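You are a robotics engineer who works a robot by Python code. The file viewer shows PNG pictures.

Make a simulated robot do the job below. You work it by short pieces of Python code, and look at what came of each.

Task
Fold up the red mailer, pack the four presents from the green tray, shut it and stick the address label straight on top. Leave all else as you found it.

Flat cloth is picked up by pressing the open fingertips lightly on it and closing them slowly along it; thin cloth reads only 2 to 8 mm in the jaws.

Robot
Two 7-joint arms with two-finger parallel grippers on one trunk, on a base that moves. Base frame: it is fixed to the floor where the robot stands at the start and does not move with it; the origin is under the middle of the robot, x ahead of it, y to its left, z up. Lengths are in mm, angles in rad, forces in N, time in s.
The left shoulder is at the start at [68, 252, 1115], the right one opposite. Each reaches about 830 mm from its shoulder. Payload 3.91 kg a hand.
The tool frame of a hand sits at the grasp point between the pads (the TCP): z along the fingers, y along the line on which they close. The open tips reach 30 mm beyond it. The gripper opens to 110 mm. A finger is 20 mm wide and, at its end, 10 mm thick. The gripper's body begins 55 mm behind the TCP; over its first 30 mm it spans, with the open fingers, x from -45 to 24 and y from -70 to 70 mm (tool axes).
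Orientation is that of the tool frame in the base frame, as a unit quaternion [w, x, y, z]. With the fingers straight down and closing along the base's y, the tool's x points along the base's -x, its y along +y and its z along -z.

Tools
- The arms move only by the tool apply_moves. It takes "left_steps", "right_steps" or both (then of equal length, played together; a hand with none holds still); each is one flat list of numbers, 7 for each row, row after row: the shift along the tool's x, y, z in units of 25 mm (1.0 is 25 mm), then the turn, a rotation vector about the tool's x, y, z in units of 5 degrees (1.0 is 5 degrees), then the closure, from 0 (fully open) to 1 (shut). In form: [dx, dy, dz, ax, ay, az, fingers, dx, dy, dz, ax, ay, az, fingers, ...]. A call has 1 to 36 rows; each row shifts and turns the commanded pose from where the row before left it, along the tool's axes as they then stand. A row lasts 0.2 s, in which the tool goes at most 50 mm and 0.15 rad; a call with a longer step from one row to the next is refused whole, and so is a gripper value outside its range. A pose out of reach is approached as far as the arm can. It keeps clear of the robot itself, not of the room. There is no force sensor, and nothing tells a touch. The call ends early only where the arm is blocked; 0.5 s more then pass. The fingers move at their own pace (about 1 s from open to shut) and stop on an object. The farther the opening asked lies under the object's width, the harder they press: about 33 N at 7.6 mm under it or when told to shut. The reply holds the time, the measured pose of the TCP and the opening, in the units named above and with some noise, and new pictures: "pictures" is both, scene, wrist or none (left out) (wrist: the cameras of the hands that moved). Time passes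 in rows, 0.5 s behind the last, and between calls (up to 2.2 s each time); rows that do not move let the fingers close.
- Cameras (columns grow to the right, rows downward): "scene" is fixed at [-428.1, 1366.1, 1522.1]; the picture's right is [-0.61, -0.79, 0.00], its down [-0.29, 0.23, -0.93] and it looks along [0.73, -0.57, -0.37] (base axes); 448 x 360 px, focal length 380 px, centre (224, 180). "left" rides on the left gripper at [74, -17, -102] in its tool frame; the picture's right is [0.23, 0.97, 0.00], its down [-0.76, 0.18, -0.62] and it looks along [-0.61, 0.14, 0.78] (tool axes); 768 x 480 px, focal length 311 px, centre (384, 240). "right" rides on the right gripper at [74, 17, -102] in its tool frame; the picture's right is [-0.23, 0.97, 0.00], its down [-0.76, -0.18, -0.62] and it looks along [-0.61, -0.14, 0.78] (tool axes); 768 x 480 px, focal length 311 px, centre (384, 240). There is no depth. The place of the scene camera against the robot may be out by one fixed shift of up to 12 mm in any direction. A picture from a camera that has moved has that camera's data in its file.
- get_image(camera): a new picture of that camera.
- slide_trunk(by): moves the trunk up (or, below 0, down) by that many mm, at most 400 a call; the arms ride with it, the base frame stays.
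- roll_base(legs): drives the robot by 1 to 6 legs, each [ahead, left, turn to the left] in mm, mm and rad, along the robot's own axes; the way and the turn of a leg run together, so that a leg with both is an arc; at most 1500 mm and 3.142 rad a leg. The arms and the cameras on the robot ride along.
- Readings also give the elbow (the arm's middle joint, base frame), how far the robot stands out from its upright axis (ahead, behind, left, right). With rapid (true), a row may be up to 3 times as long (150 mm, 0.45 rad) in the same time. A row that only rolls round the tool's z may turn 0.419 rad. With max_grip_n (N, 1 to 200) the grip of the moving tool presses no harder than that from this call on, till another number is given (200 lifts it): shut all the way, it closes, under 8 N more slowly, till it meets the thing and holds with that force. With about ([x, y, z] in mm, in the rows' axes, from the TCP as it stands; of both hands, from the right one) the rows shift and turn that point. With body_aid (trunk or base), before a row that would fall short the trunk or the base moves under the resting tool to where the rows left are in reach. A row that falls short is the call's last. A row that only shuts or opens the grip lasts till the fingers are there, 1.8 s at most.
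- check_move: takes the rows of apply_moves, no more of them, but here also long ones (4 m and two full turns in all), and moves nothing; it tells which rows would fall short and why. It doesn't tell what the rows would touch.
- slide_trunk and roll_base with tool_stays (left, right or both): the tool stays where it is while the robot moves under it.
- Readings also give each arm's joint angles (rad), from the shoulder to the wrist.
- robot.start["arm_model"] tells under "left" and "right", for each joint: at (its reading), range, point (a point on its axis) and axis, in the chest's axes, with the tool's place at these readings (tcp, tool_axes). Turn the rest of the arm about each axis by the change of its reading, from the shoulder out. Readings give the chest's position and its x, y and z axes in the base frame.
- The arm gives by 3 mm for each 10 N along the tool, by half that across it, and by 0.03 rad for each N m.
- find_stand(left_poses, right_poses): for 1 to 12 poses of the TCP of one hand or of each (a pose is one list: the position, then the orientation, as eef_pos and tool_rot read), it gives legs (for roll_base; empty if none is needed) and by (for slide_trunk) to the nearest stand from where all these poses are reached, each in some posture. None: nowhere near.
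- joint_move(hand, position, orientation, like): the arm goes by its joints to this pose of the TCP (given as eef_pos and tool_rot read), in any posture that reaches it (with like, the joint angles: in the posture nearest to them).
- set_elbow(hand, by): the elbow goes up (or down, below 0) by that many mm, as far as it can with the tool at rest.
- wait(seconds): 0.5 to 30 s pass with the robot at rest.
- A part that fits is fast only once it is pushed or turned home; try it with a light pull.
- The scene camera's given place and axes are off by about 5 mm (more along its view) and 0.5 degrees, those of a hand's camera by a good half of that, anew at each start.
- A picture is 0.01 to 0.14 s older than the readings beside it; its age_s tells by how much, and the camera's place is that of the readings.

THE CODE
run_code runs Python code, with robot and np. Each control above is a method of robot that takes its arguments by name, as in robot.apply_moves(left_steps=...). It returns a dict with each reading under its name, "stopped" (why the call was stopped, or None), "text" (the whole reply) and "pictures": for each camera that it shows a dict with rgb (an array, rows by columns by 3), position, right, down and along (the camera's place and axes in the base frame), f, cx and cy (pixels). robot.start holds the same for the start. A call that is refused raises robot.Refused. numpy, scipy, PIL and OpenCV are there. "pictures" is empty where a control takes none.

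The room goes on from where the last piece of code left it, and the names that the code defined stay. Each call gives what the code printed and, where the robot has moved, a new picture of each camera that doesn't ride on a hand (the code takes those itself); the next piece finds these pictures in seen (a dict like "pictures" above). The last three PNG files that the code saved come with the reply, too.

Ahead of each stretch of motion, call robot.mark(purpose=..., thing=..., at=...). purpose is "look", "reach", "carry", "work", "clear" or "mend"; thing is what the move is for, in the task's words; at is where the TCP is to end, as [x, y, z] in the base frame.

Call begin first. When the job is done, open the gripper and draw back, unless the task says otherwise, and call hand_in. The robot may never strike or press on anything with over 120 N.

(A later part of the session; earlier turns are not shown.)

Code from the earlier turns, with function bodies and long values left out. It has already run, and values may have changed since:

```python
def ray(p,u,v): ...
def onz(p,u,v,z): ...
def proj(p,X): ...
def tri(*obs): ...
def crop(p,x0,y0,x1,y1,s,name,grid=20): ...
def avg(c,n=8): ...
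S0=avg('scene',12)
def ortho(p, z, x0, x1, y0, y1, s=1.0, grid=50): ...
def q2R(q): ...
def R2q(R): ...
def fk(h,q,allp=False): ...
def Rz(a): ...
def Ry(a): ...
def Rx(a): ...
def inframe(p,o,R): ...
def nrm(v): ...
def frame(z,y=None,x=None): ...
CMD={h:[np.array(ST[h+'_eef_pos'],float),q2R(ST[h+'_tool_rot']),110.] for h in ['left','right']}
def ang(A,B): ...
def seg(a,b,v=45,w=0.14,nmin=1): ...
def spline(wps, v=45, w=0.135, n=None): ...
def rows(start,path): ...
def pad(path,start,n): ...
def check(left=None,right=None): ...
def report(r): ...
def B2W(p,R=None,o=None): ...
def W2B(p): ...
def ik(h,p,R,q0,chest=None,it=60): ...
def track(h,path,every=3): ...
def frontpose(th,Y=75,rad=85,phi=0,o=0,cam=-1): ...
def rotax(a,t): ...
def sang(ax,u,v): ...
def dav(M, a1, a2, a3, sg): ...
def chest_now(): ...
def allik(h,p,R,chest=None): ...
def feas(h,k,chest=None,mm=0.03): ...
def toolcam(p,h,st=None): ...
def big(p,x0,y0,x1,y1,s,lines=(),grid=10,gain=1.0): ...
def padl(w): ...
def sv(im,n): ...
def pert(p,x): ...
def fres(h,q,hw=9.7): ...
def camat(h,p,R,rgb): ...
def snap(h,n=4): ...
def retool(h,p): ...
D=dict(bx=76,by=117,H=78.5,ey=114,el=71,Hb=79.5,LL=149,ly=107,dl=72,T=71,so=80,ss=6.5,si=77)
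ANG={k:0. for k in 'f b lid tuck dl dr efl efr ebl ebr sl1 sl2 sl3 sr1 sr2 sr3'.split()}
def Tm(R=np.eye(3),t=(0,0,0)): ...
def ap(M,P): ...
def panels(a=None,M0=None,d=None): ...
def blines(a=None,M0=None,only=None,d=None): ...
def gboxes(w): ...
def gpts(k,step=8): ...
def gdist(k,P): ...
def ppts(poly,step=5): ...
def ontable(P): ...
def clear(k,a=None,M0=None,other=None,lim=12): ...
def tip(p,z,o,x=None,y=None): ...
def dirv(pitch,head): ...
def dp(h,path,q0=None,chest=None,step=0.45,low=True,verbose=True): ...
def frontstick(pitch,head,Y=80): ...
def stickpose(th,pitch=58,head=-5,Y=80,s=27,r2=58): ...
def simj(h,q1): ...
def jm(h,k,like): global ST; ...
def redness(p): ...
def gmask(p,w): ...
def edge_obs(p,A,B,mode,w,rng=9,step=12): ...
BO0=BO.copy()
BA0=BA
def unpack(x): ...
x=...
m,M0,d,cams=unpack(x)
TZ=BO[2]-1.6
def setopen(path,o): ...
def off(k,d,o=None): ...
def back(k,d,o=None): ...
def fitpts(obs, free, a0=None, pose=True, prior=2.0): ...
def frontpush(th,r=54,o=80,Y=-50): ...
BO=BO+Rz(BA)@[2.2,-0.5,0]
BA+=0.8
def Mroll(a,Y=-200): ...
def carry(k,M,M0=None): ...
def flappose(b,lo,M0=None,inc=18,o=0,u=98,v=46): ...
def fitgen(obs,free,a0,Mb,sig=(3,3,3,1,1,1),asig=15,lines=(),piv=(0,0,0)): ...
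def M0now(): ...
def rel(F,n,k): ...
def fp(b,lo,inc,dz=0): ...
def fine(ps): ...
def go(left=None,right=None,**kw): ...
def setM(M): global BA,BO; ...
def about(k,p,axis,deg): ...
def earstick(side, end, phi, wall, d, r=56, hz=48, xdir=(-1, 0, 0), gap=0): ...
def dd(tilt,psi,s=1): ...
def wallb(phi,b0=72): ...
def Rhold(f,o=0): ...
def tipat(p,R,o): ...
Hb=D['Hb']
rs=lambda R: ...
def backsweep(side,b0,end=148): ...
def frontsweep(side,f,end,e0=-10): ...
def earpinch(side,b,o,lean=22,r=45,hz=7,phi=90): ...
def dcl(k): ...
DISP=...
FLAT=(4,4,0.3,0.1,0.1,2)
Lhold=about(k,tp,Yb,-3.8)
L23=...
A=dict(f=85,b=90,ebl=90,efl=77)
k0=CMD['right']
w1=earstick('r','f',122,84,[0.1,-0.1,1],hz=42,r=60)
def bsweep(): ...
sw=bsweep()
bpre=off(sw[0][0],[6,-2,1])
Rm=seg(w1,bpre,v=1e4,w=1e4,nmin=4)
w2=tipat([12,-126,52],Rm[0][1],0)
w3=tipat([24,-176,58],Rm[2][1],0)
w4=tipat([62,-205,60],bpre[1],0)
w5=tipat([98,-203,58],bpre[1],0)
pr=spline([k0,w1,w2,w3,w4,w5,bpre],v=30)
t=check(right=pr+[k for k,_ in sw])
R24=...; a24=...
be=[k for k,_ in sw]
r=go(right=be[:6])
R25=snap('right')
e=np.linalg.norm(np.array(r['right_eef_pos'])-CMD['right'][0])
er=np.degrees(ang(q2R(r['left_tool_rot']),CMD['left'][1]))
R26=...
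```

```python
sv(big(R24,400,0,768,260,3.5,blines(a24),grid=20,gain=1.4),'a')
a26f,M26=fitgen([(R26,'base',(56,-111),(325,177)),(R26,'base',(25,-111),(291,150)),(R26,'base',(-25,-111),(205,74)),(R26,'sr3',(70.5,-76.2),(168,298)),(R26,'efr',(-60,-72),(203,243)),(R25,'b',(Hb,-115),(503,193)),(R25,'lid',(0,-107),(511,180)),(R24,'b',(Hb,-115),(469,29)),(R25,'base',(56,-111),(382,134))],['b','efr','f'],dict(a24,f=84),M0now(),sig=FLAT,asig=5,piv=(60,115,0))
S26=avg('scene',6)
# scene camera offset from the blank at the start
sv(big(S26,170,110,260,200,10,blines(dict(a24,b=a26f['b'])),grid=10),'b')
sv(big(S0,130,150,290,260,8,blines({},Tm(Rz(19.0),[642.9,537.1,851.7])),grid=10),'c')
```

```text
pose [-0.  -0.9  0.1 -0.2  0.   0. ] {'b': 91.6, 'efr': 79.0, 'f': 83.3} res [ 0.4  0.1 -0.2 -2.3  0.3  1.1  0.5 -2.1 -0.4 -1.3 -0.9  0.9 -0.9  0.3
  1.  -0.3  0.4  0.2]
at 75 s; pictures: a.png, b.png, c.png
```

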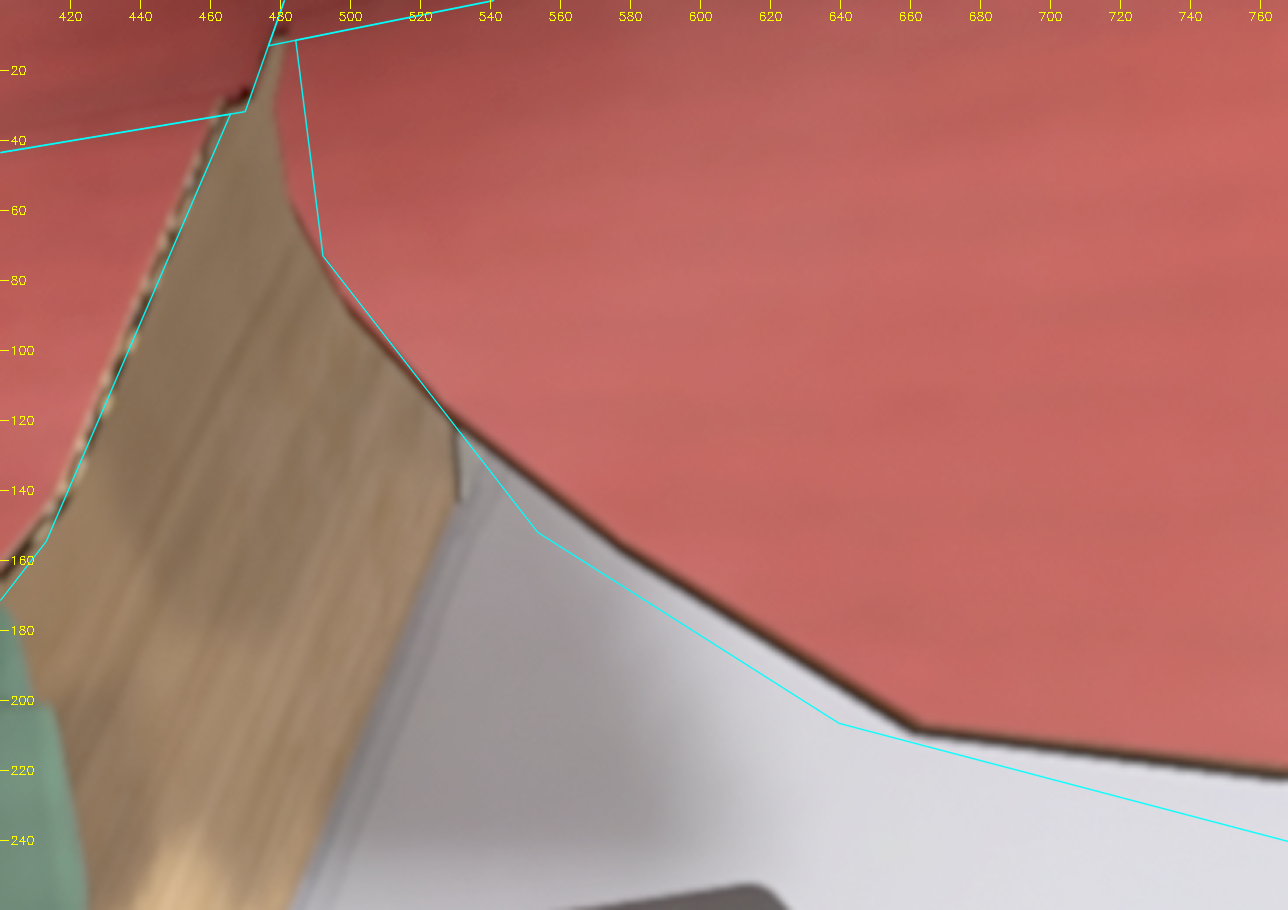

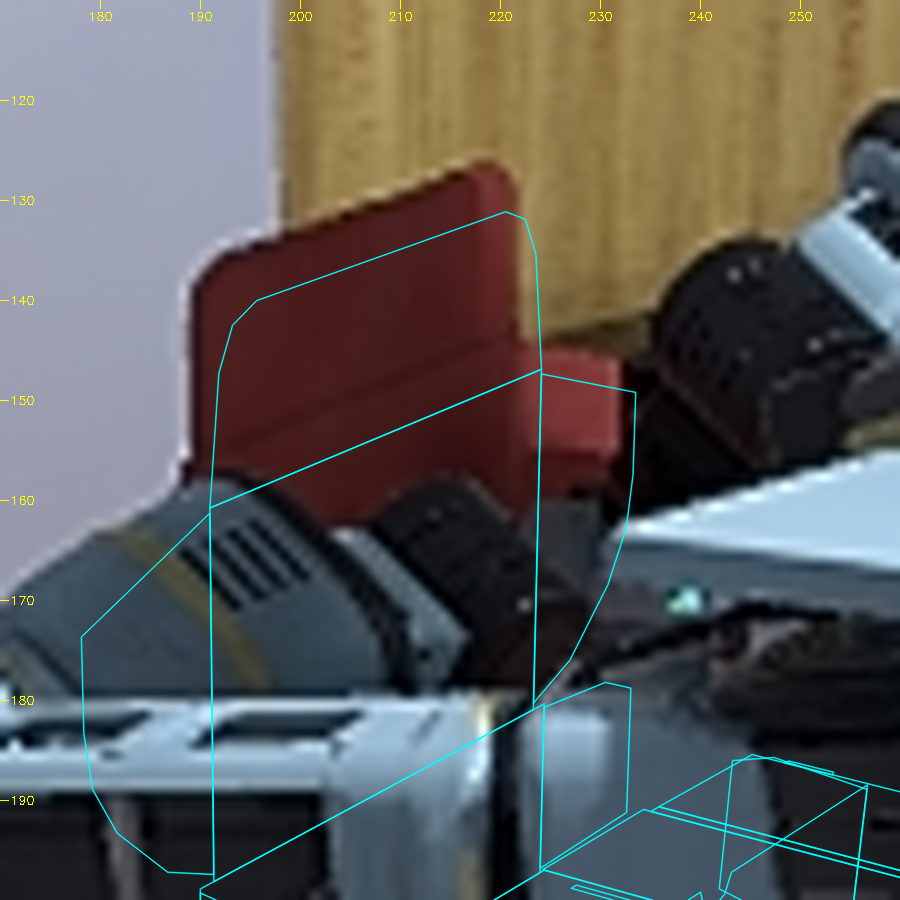

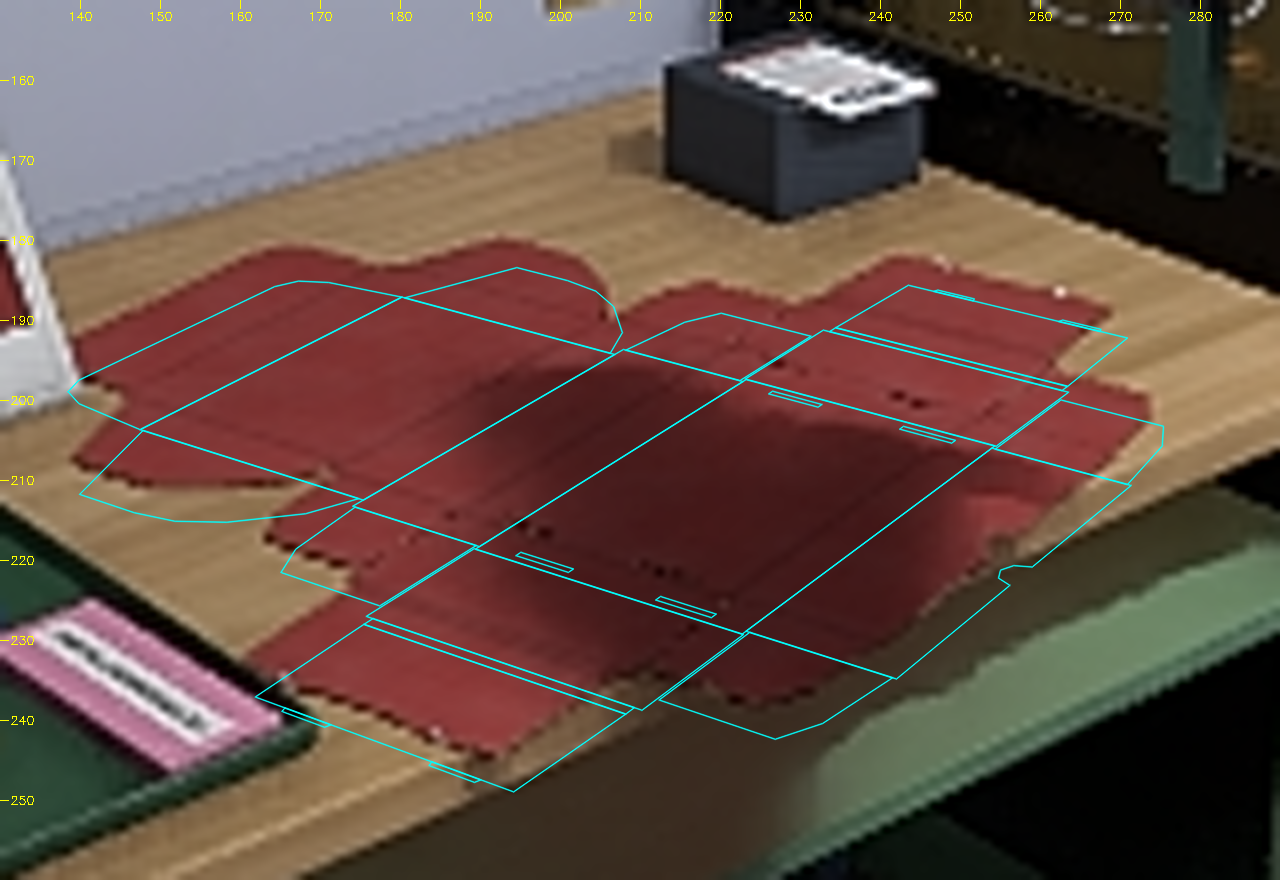

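```python
Mflat=np.linalg.inv(Tm(Rz(BA0+x[15]),BO0+x[12:15]));Mi=np.linalg.inv(Mflat)
def inM(p,M): return inframe(p,M[:3,3],M[:3,:3])
sv(ortho(inM(cams[2],Mi),0,40,250,90,300,6,grid=10),'a')
sv(ortho(inM(cams[4],Mi),0,140,390,-120,200,4,grid=10),'b')
sv(ortho(inM(cams[2],Mi),0,-90,90,170,300,7,grid=10),'c')
```

```text
at 75 s; pictures: a.png, b.png, c.png
```

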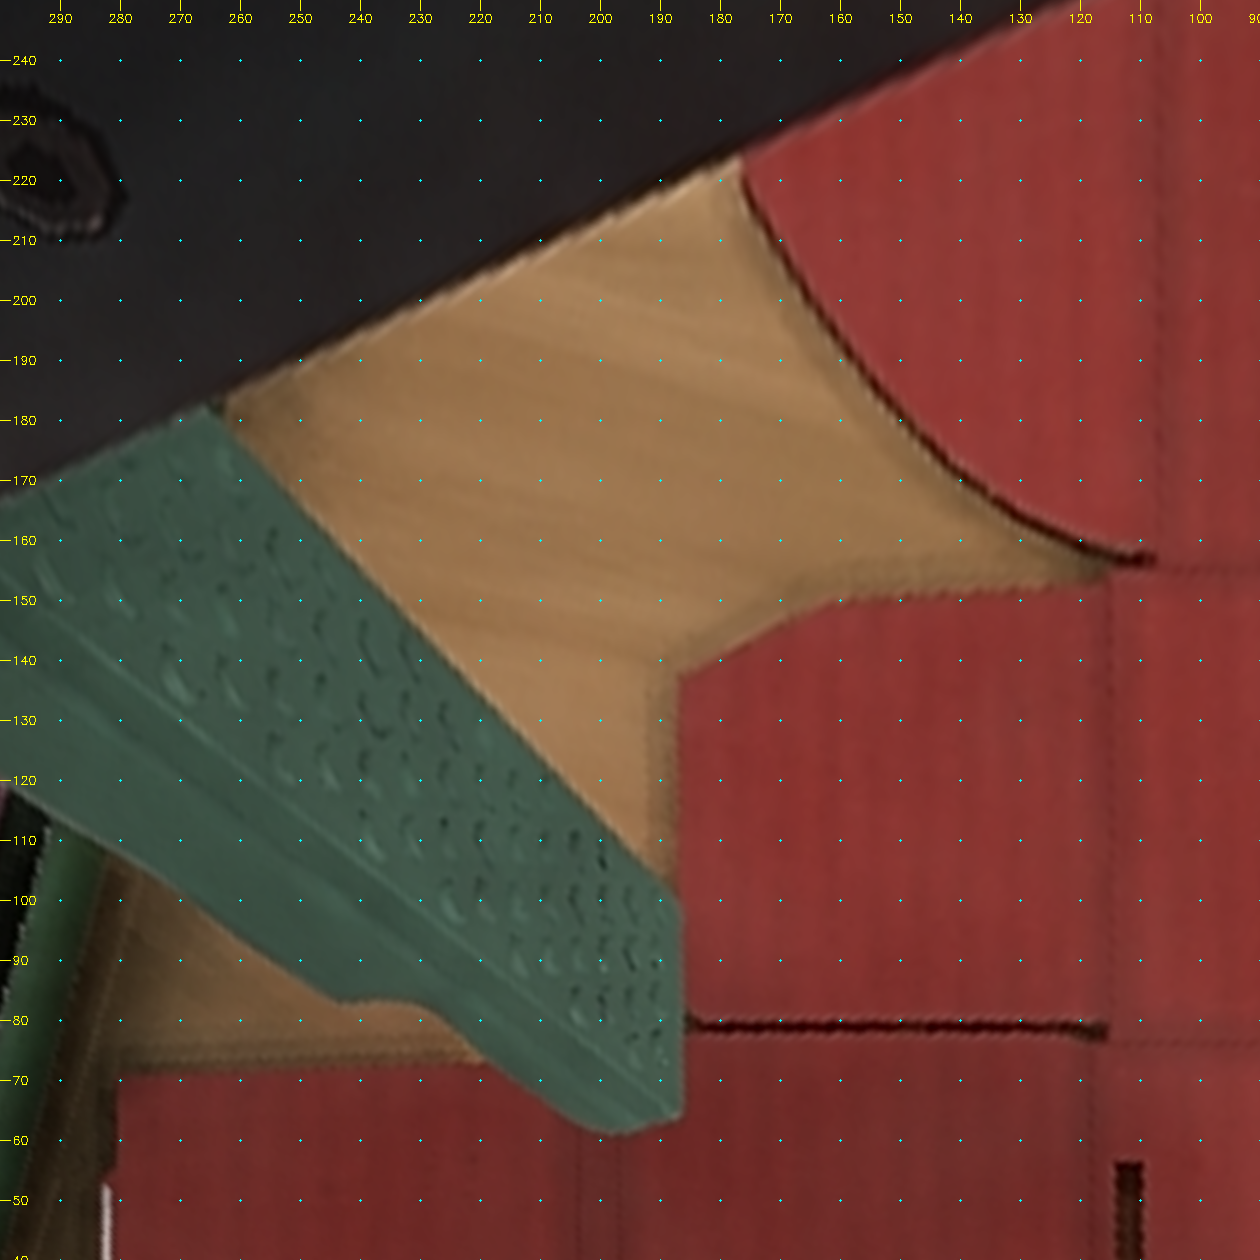

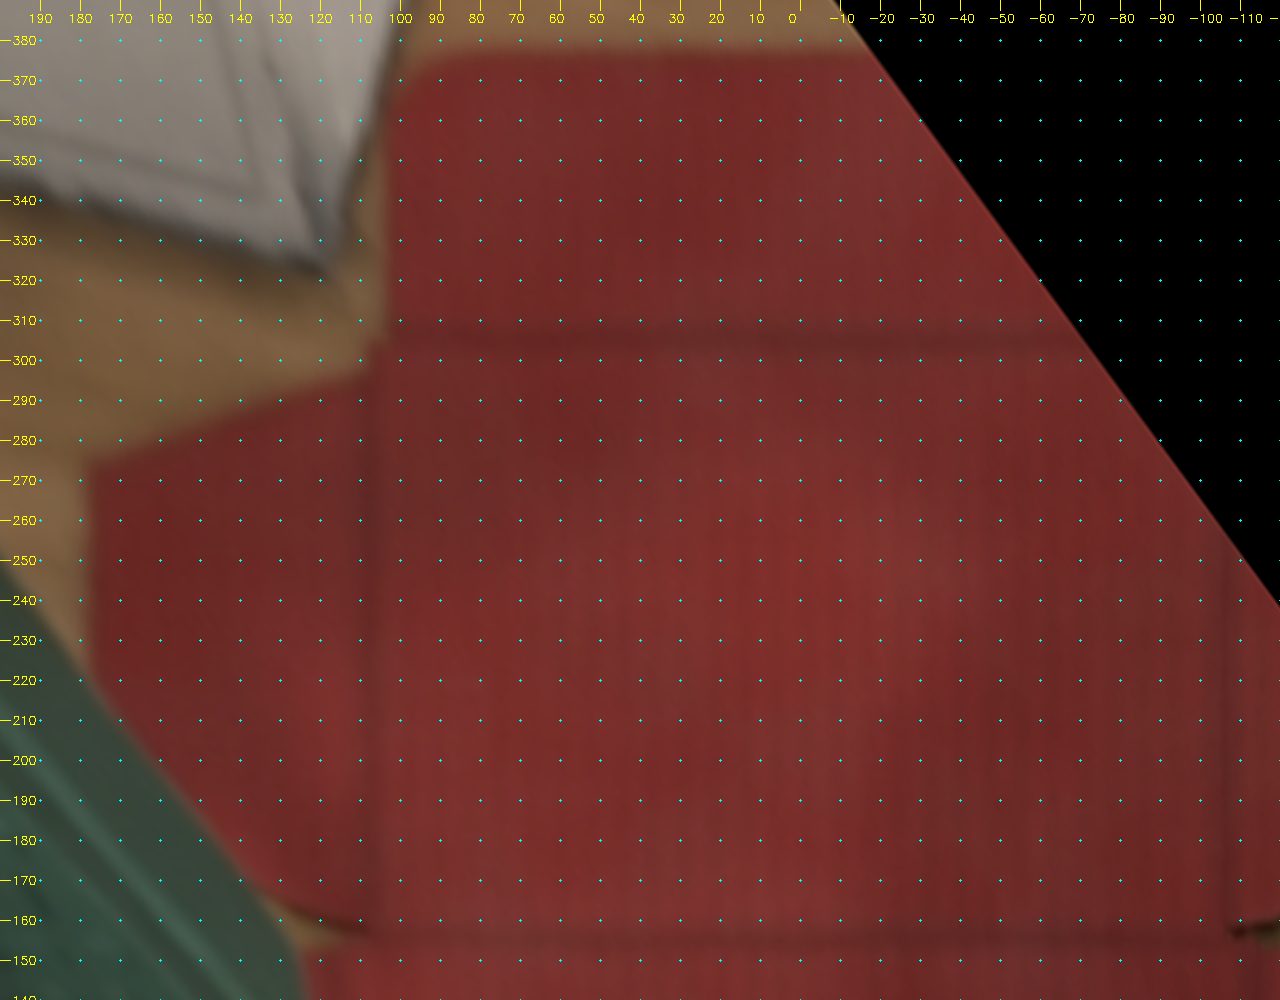

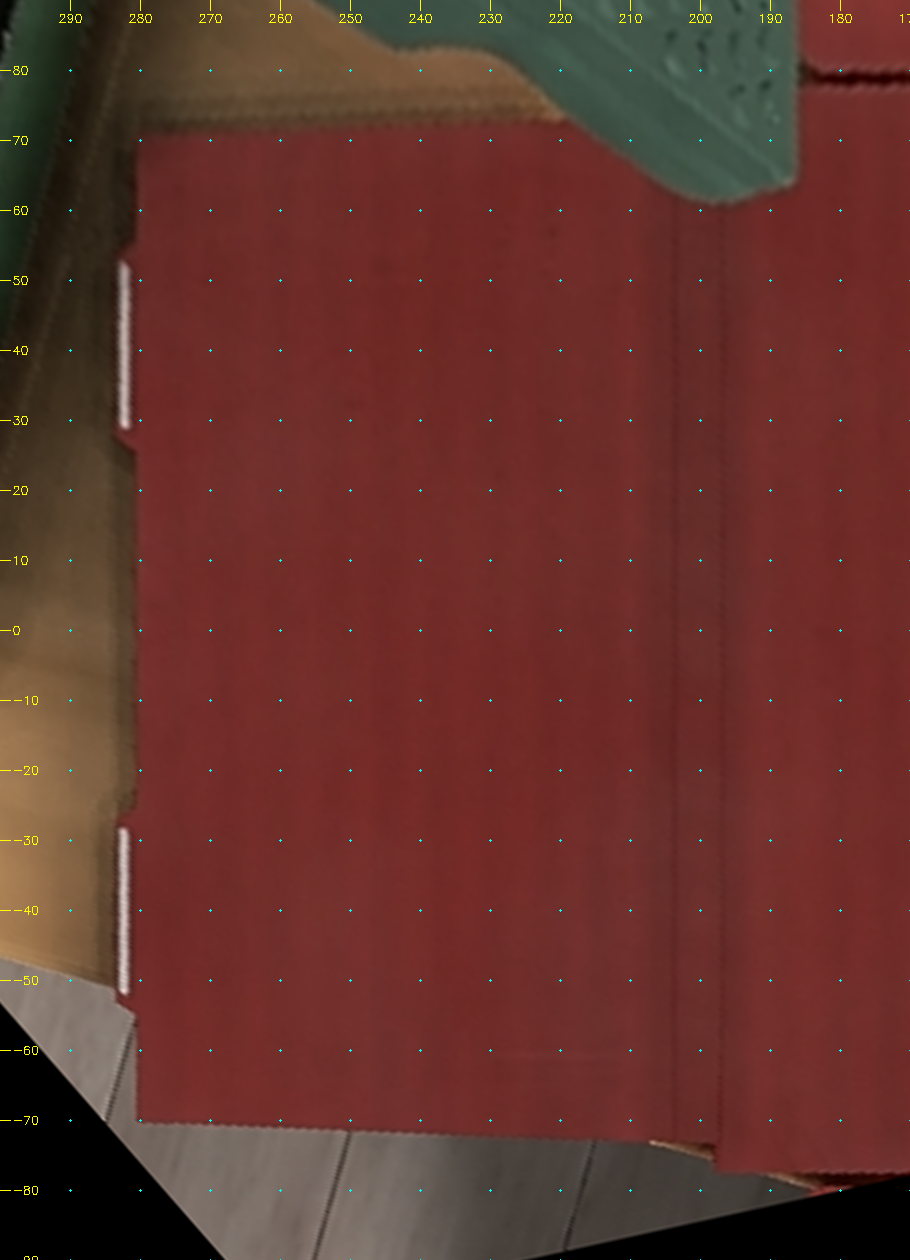

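```python
D.update(so=79,si=77,ly=107,T=71.5)
_panels0=panels
def panels(a=None,M0=None,d=None):
    o,F=_panels0(a,M0,d)
    def put(n,pts): o[n]=ap(F[n],[[x_,y_,0] for x_,y_ in pts])
    E=[(3.5,0),(3.5,68),(7,72),(61,72),(70.5,53),(73.8,44),(76.5,0)];Df=[(2,0),(6,17),(14,31),(26,44),(44,57),(67,70.5),(119,71),(141.5,0)]
    for s,n in ((1,'l'),(-1,'r')):
        put('ef'+n,[(-x_,s*y_) for x_,y_ in E]);put('eb'+n,[(x_,s*y_) for x_,y_ in E]);put('d'+n,[(x_,s*y_) for x_,y_ in Df])
    put('tuck',[(0,-103.5),(0,103.5),(57,101.7),(67,97),(71.5,87),(71.5,-87),(67,-97),(57,-101.7)])
    return o,F
setM(M26);A=dict(f=84,b=91.8,ebl=90,efl=77,efr=79,ebr=81)
Rt=frame(-np.array([-np.sin(np.radians(20)),0,np.cos(np.radians(20))]),x=[-1,0,0])
def eartop(dz):
    _,F=panels(A,np.eye(4));c=ap(F['ebr'],[73.8,-43,-1.2])+[0,0,-1.2+dz];return B2W(c-10*Rt[:,0]-30*Rt[:,2],Rt,0)
k0=CMD['right'];w1=earstick('r','b',128,91,dd(25,65,-1),xdir=Rz(-12)@[-1,0,0],hz=62,r=46);w2=off(eartop(16),[0,14,0])
pr=spline([k0,w1,w2,eartop(7)],v=20)
for k in pr: print(W2B(k[0]+30*k[1][:,2]).round(),clear(k,A,lim=12))
t=check(right=pr)
if 'every row' in t:
    robot.mark(purpose='reach',thing='red mailer right back ear',at=eartop(0)[0].tolist())
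    r0=go(right=pr)
    R27=snap('right');sv(big(R27,150,0,650,320,3,blines(A),grid=20,gain=1.4),'a');sv(big(R27,150,0,650,320,3,grid=20,gain=1.4),'b')
```

```text
[ 37. -88.  50.] 
[ 31. -97.  61.] ebr/fing 10
[  32. -101.   73.] ebr/fing 8
[  37. -104.   85.] 
[  41. -109.   91.] 
[  41. -123.   82.] ebr/fing 6
every row is in reach
left [628.3 649.8 883.4] err [-0.3 -1.8  6.7] rot err [-0.3  0.8  0. ] open 2.4 q [ 1.88  0.64 -1.58  2.15  0.95 -1.62  1.72] elbow [487.6, 931.7, 1065.4]
right [714.3 424.2 961.6] err [ 1.8 -0.2  0. ] rot err [-0.2 -0.2  0.1] open 0.0 q [ 2.38  0.49 -1.91  1.83  1.48 -1.16  1.11] elbow [547.9, 124.5, 1205.2]
t 76.8 chest [214.8, 488.2, 1130.7] stopped None
>> right joints allow a turn about the tool's z of: [1.92, -4.014]
at 77 s; pictures: scene, a.png, b.png
```

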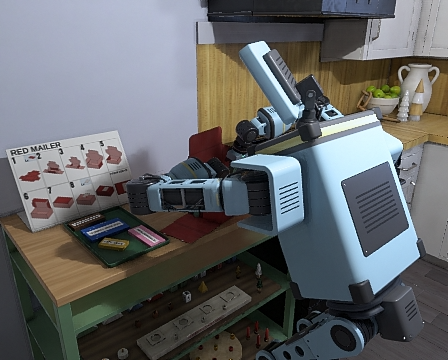

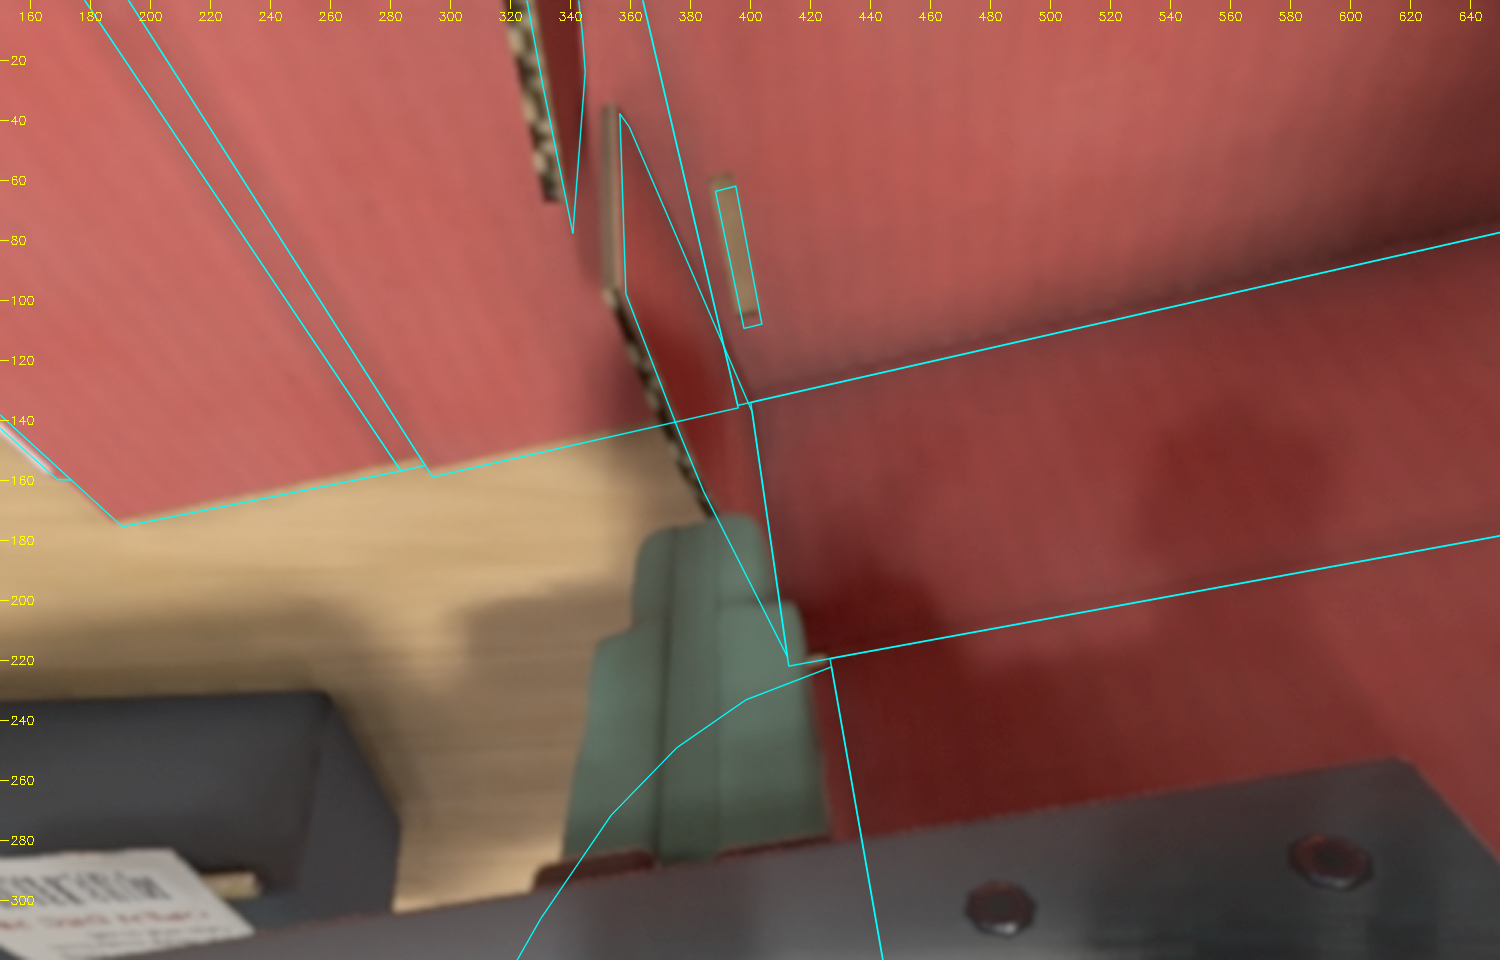

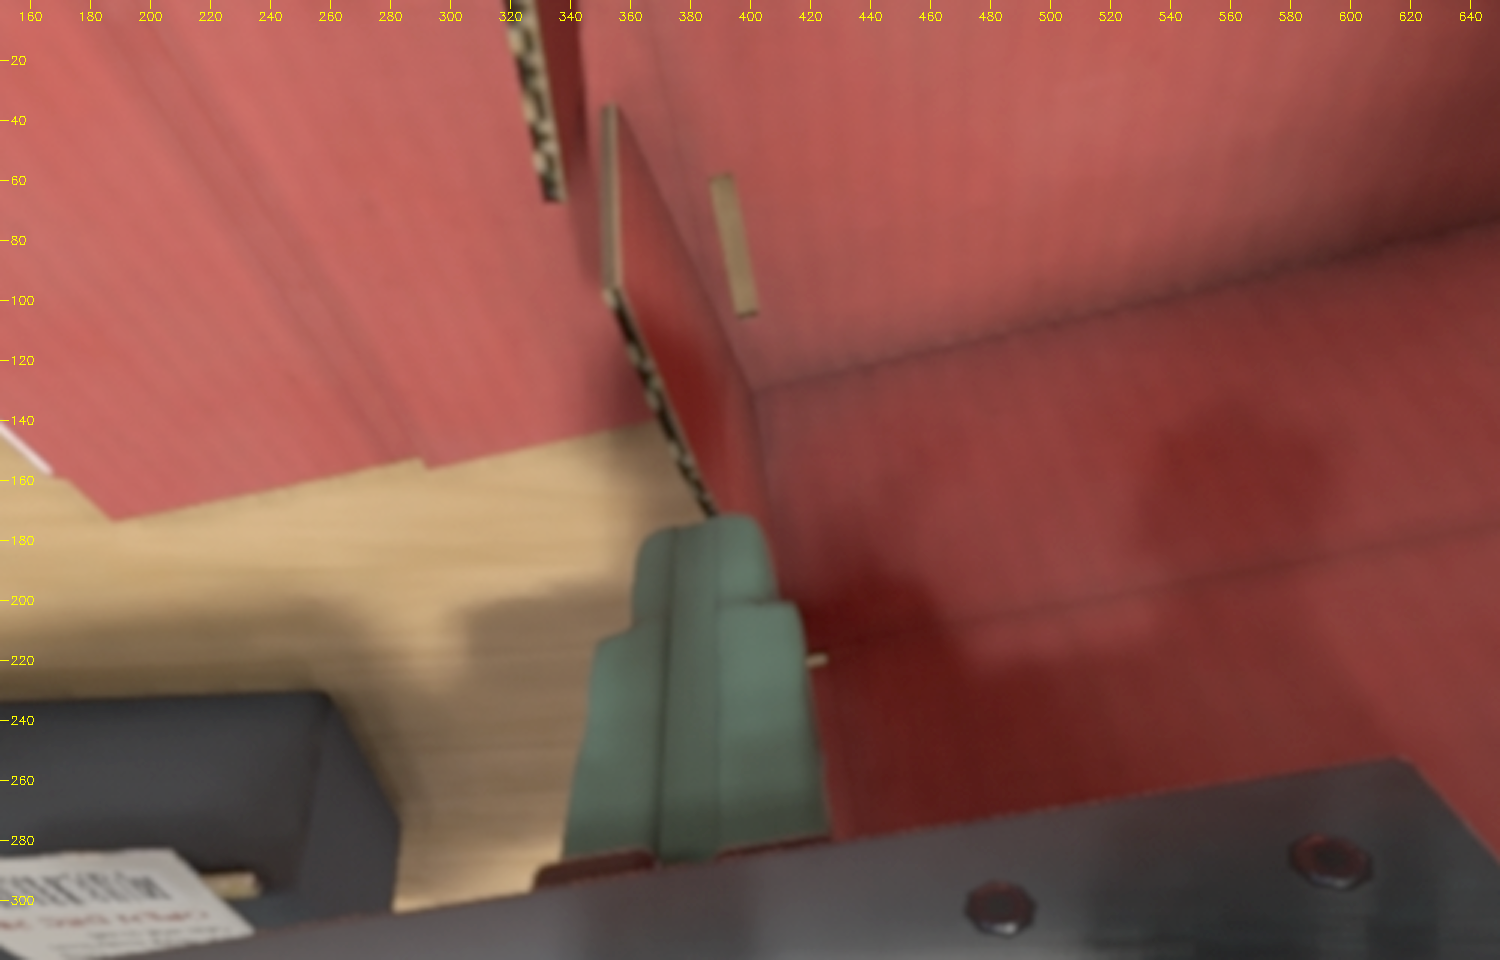

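```python
obs=[(R27,'base',(56,-111),(399,104)),(R27,'base',(25,-111),(391,59)),(R27,'sr3',(70.5,-77),(188,173.5)),(R27,'sr1',(77,-79),(293,156)),(R27,'ebr',(61,-72),(356.5,97)),(R27,'ebr',(7,-72),(356,35)),(R27,'efr',(-61,-72),(338,67)),(R27,'lid',(0,-107),(425,219))]
a27,M27=fitgen(obs,['b','ebr','efr','f'],A,M0now(),sig=(4,4,1,0.3,0.3,1),asig=5,piv=(60,-115,0),lines=[(R27,'b',(0,-115),(0,115),(520,107)),(R27,'lid',(0,-107),(0,107),(630,180))])
print(W2B(R27['tcp'])-W2B(CMD['right'][0]))
```

```text
pose [-2.1 -0.4 -0.3  0.1 -0.  -0.1] {'b': 90.8, 'ebr': 81.0, 'efr': 79.9, 'f': 81.2} res [ 0.8  1.8 -0.4  0.1  0.1 -0.4 -0.7  0.6  0.6 -0.1 -1.  -0.3 -0.   0.1
  0.6 -0.5  2.1 -1. ]
[-0.62633707 -0.57472045 -0.76954169]
at 77 s; pictures: none, as the robot has not moved
```

```python
L27=snap('left')
sv(np.hstack([big(L23,400,0,700,340,2.5,grid=20,gain=1.4),big(L27,400,0,700,340,2.5,grid=20,gain=1.4)]),'a')
for L in (L27,):
    fitgen([(L,'base',(-25,111),(398,78)),(L,'sl1',(77,79),(494,249)),(L,'f',(-76.5,115),(606,48))],['f','efl'],dict(A,f=83),M0now(),sig=FLAT,asig=10,lines=[(L,'efl',(-73.8,44),(-76.5,0),(500,240)),(L,'efl',(-7,72),(-61,72),(445,280)),(L,'b',(0,-115),(0,115),(200,202))],piv=(60,115,0))
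```

```text
pose [ 2.1  0.3 -0.2  0.  -0.   0.1] {'f': 85.4, 'efl': 75.7} res [-5.5 -1.   1.2  0.9 -0.2 -0.  -2.4 -0.9 -0.4]
at 77 s; pictures: a.png
```

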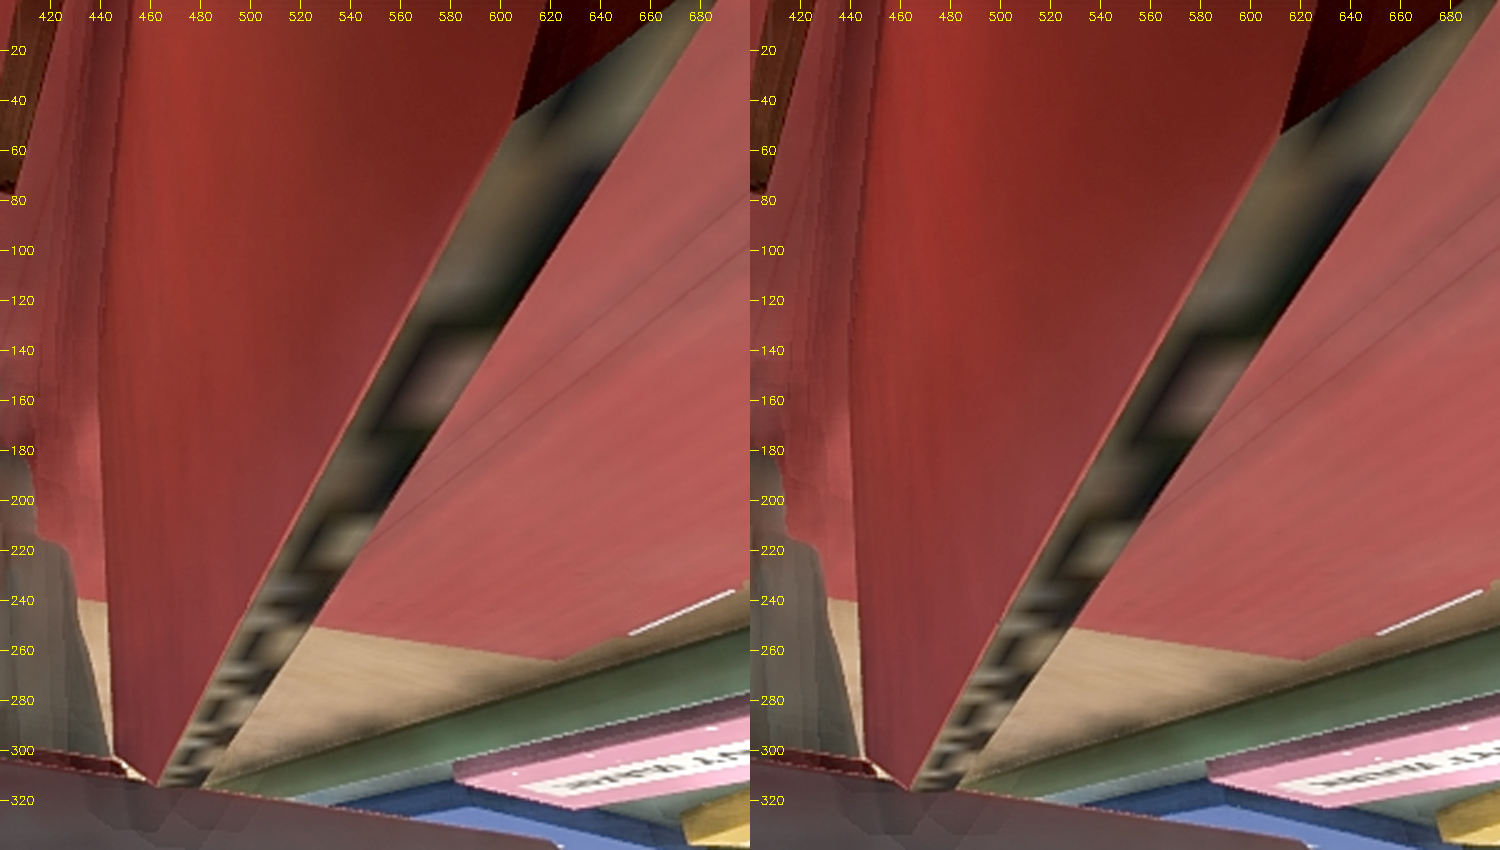

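```python
b0=np.array(r0['right_eef_pos'])-CMD['right'][0]
robot.mark(purpose='work',thing='red mailer back wall',at=eartop(-1)[0].tolist())
r1=go(right=[eartop(2),eartop(-1.5)])
dz=(np.array(r1['right_eef_pos'])-CMD['right'][0]-b0)[2];print('preload',dz)
if dz<0.7:
    r1=go(right=[eartop(-4)]);dz=(np.array(r1['right_eef_pos'])-CMD['right'][0]-b0)[2];print('preload',dz)
kc=off(CMD['right'],[0,0,dz])
up=off(kc,[2.6,0,1.6]);Lo=[Lhold[0],Lhold[1],8]
if dz>0.6:
    go(left=[Lo]*4+[Lhold]*3,right=[CMD['right']]*2+[up]*5)
    R28=snap('right');sv(big(R28,150,0,650,320,3,blines(dict(a27,b=88),M27),grid=20,gain=1.4),'a')
    L28=snap('left');sv(big(L28,0,0,768,400,2,grid=50,gain=1.4),'b')
```

```text
left [628.2 649.8 883.4] err [-0.4 -1.8  6.7] rot err [-0.3  0.8  0. ] open 2.4 q [ 1.88  0.64 -1.58  2.15  0.95 -1.62  1.72] elbow [490.0, 933.8, 1065.9]
right [713.4 424.3 955.8] err [ 0.9 -0.1  2.7] rot err [ 0.1 -0.4 -0. ] open 0.0 q [ 2.37  0.49 -1.92  1.83  1.46 -1.15  1.12] elbow [546.8, 121.5, 1203.8]
t 77.4 chest [214.3, 488.6, 1130.9] stopped None
>> right joints allow a turn about the tool's z of: [1.92, -4.014]
preload 2.699999999999932
left [628.  650.1 883.5] err [-0.6 -1.5  6.8] rot err [-0.1 -0.4  0.3] open 2.4 q [ 1.88  0.64 -1.59  2.16  0.93 -1.62  1.73] elbow [487.1, 933.4, 1066.6]
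right [714.6 424.  957.6] err [-0.4 -1.2  0.2] rot err [-0.3 -0.2 -0.2] open 0.0 q [ 2.37  0.49 -1.91  1.82  1.47 -1.15  1.11] elbow [546.0, 124.0, 1205.6]
t 79.5 chest [214.3, 488.6, 1130.8] stopped None
>> left joints allow a turn about the tool's z of: [5.236, -1.745]
>> right joints allow a turn about the tool's z of: [1.92, -4.014]
at 80 s; pictures: scene, a.png, b.png
```

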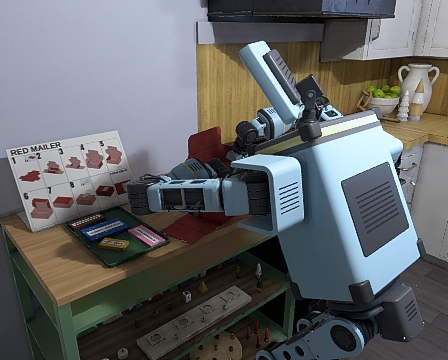

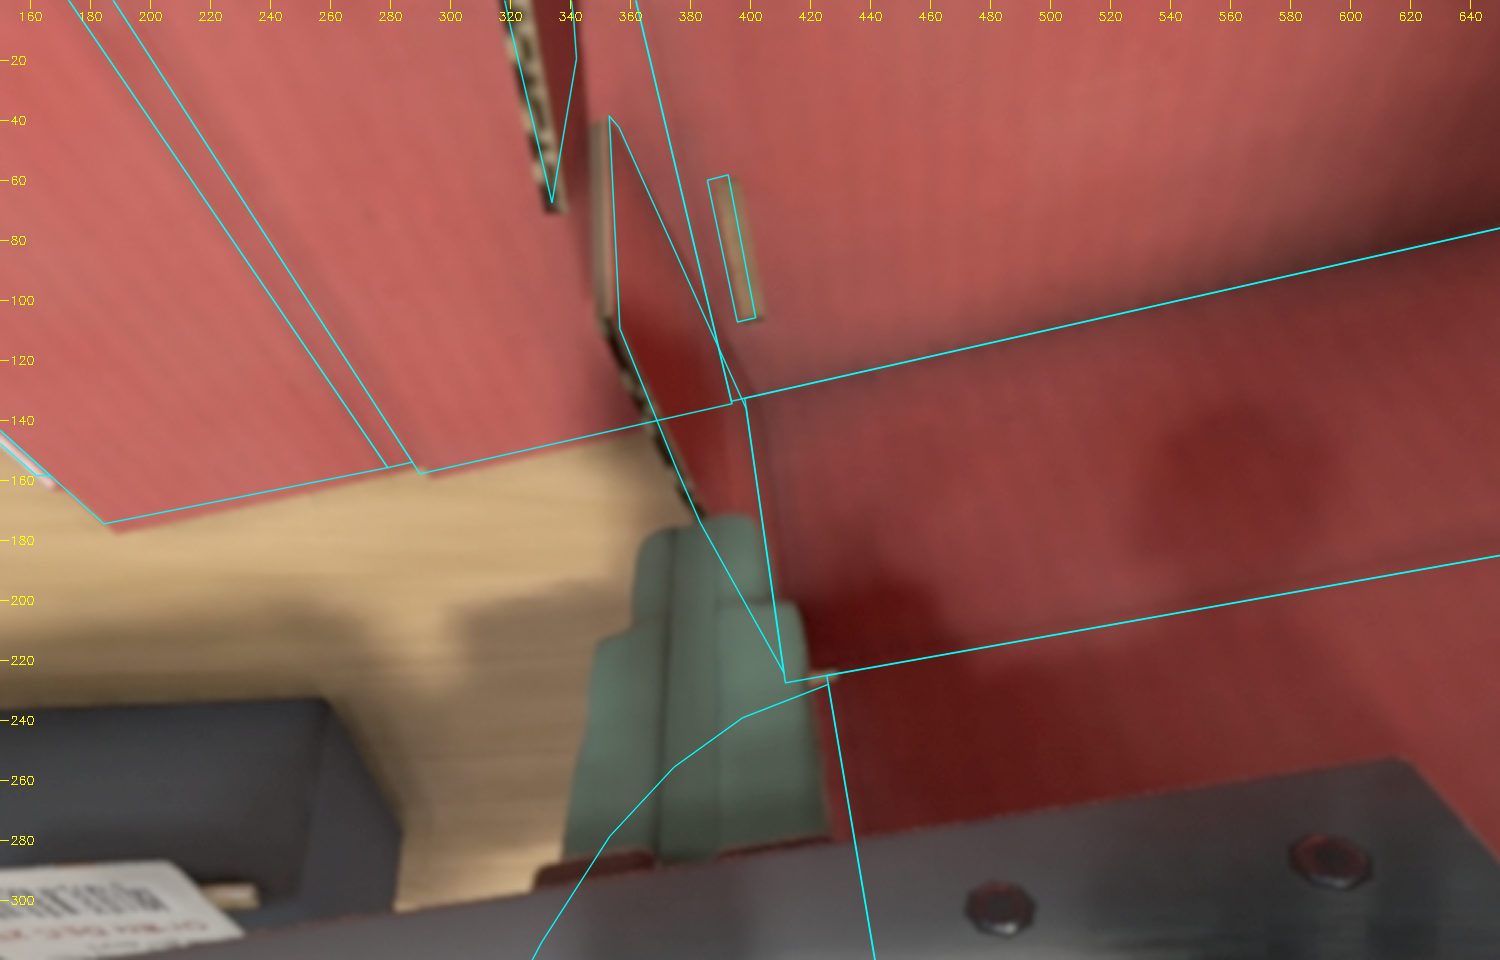

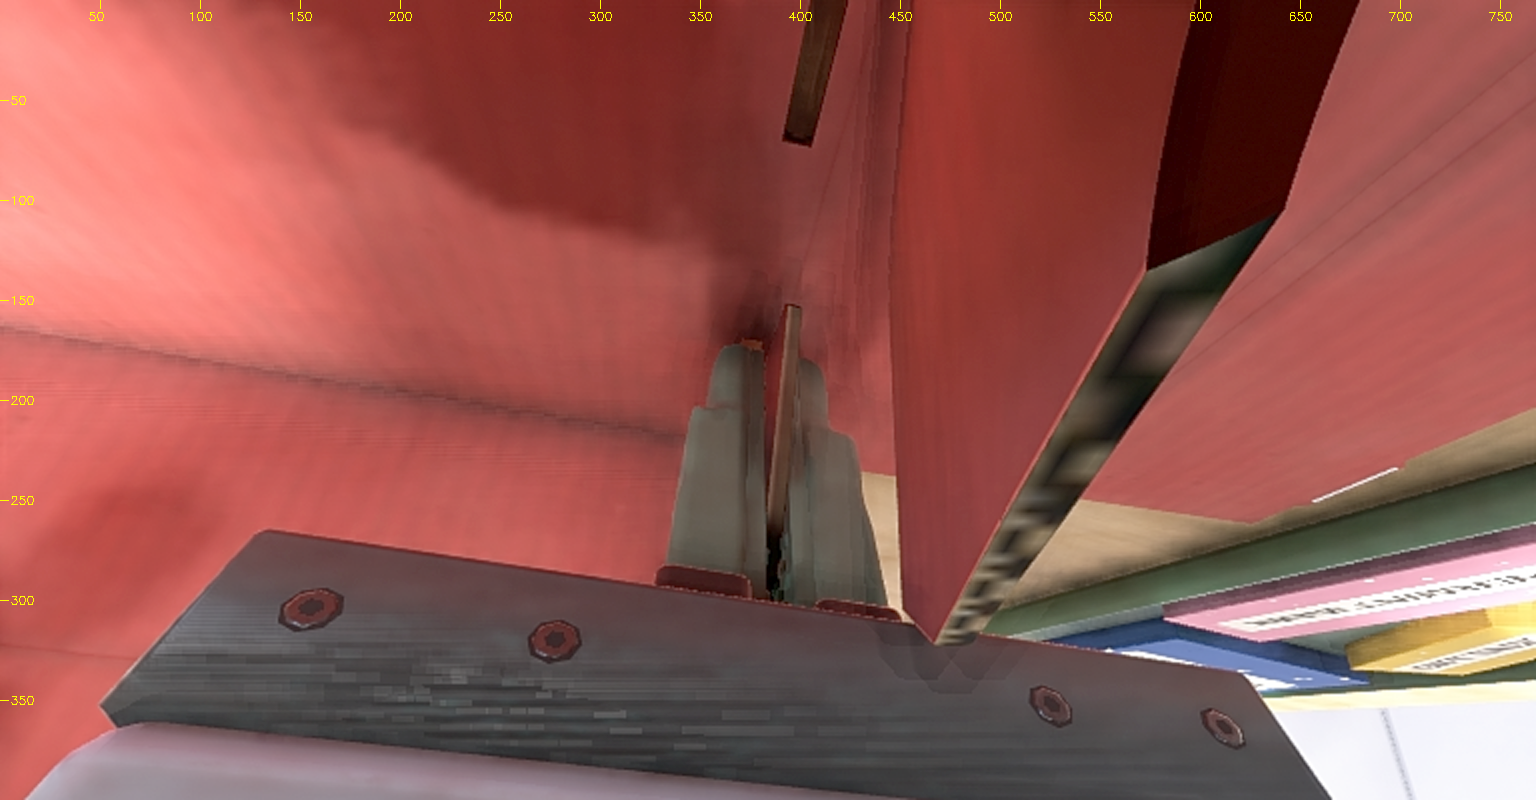

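```python
print(D,ANG,TZ)
A['b']=88
Lc=snap('left');Rc=snap('right');Sc=avg('scene',4)
sv(big(Lc,0,0,768,480,1.6,grid=50),'a');sv(big(Rc,0,0,768,480,1.6,grid=50),'b');sv(big(Sc,100,80,448,300,3.5,grid=20),'c')
```

```text
{'bx': 76.24582009246171, 'by': 118.21375168049137, 'H': 79.14606328277485, 'ey': 115.01021775300718, 'el': 72.03749725480608, 'Hb': 78.81395462755489, 'LL': 149.956224252544, 'ly': 107, 'dl': 72, 'T': 71.5, 'so': 79, 'ss': 6.5, 'si': 77} {'f': 0.0, 'b': 0.0, 'lid': 0.0, 'tuck': 0.0, 'dl': 0.0, 'dr': 0.0, 'efl': 0.0, 'efr': 0.0, 'ebl': 0.0, 'ebr': 0.0, 'sl1': 0.0, 'sl2': 0.0, 'sl3': 0.0, 'sr1': 0.0, 'sr2': 0.0, 'sr3': 0.0} 850.1340332437136
at 80 s; pictures: a.png, b.png, c.png
```

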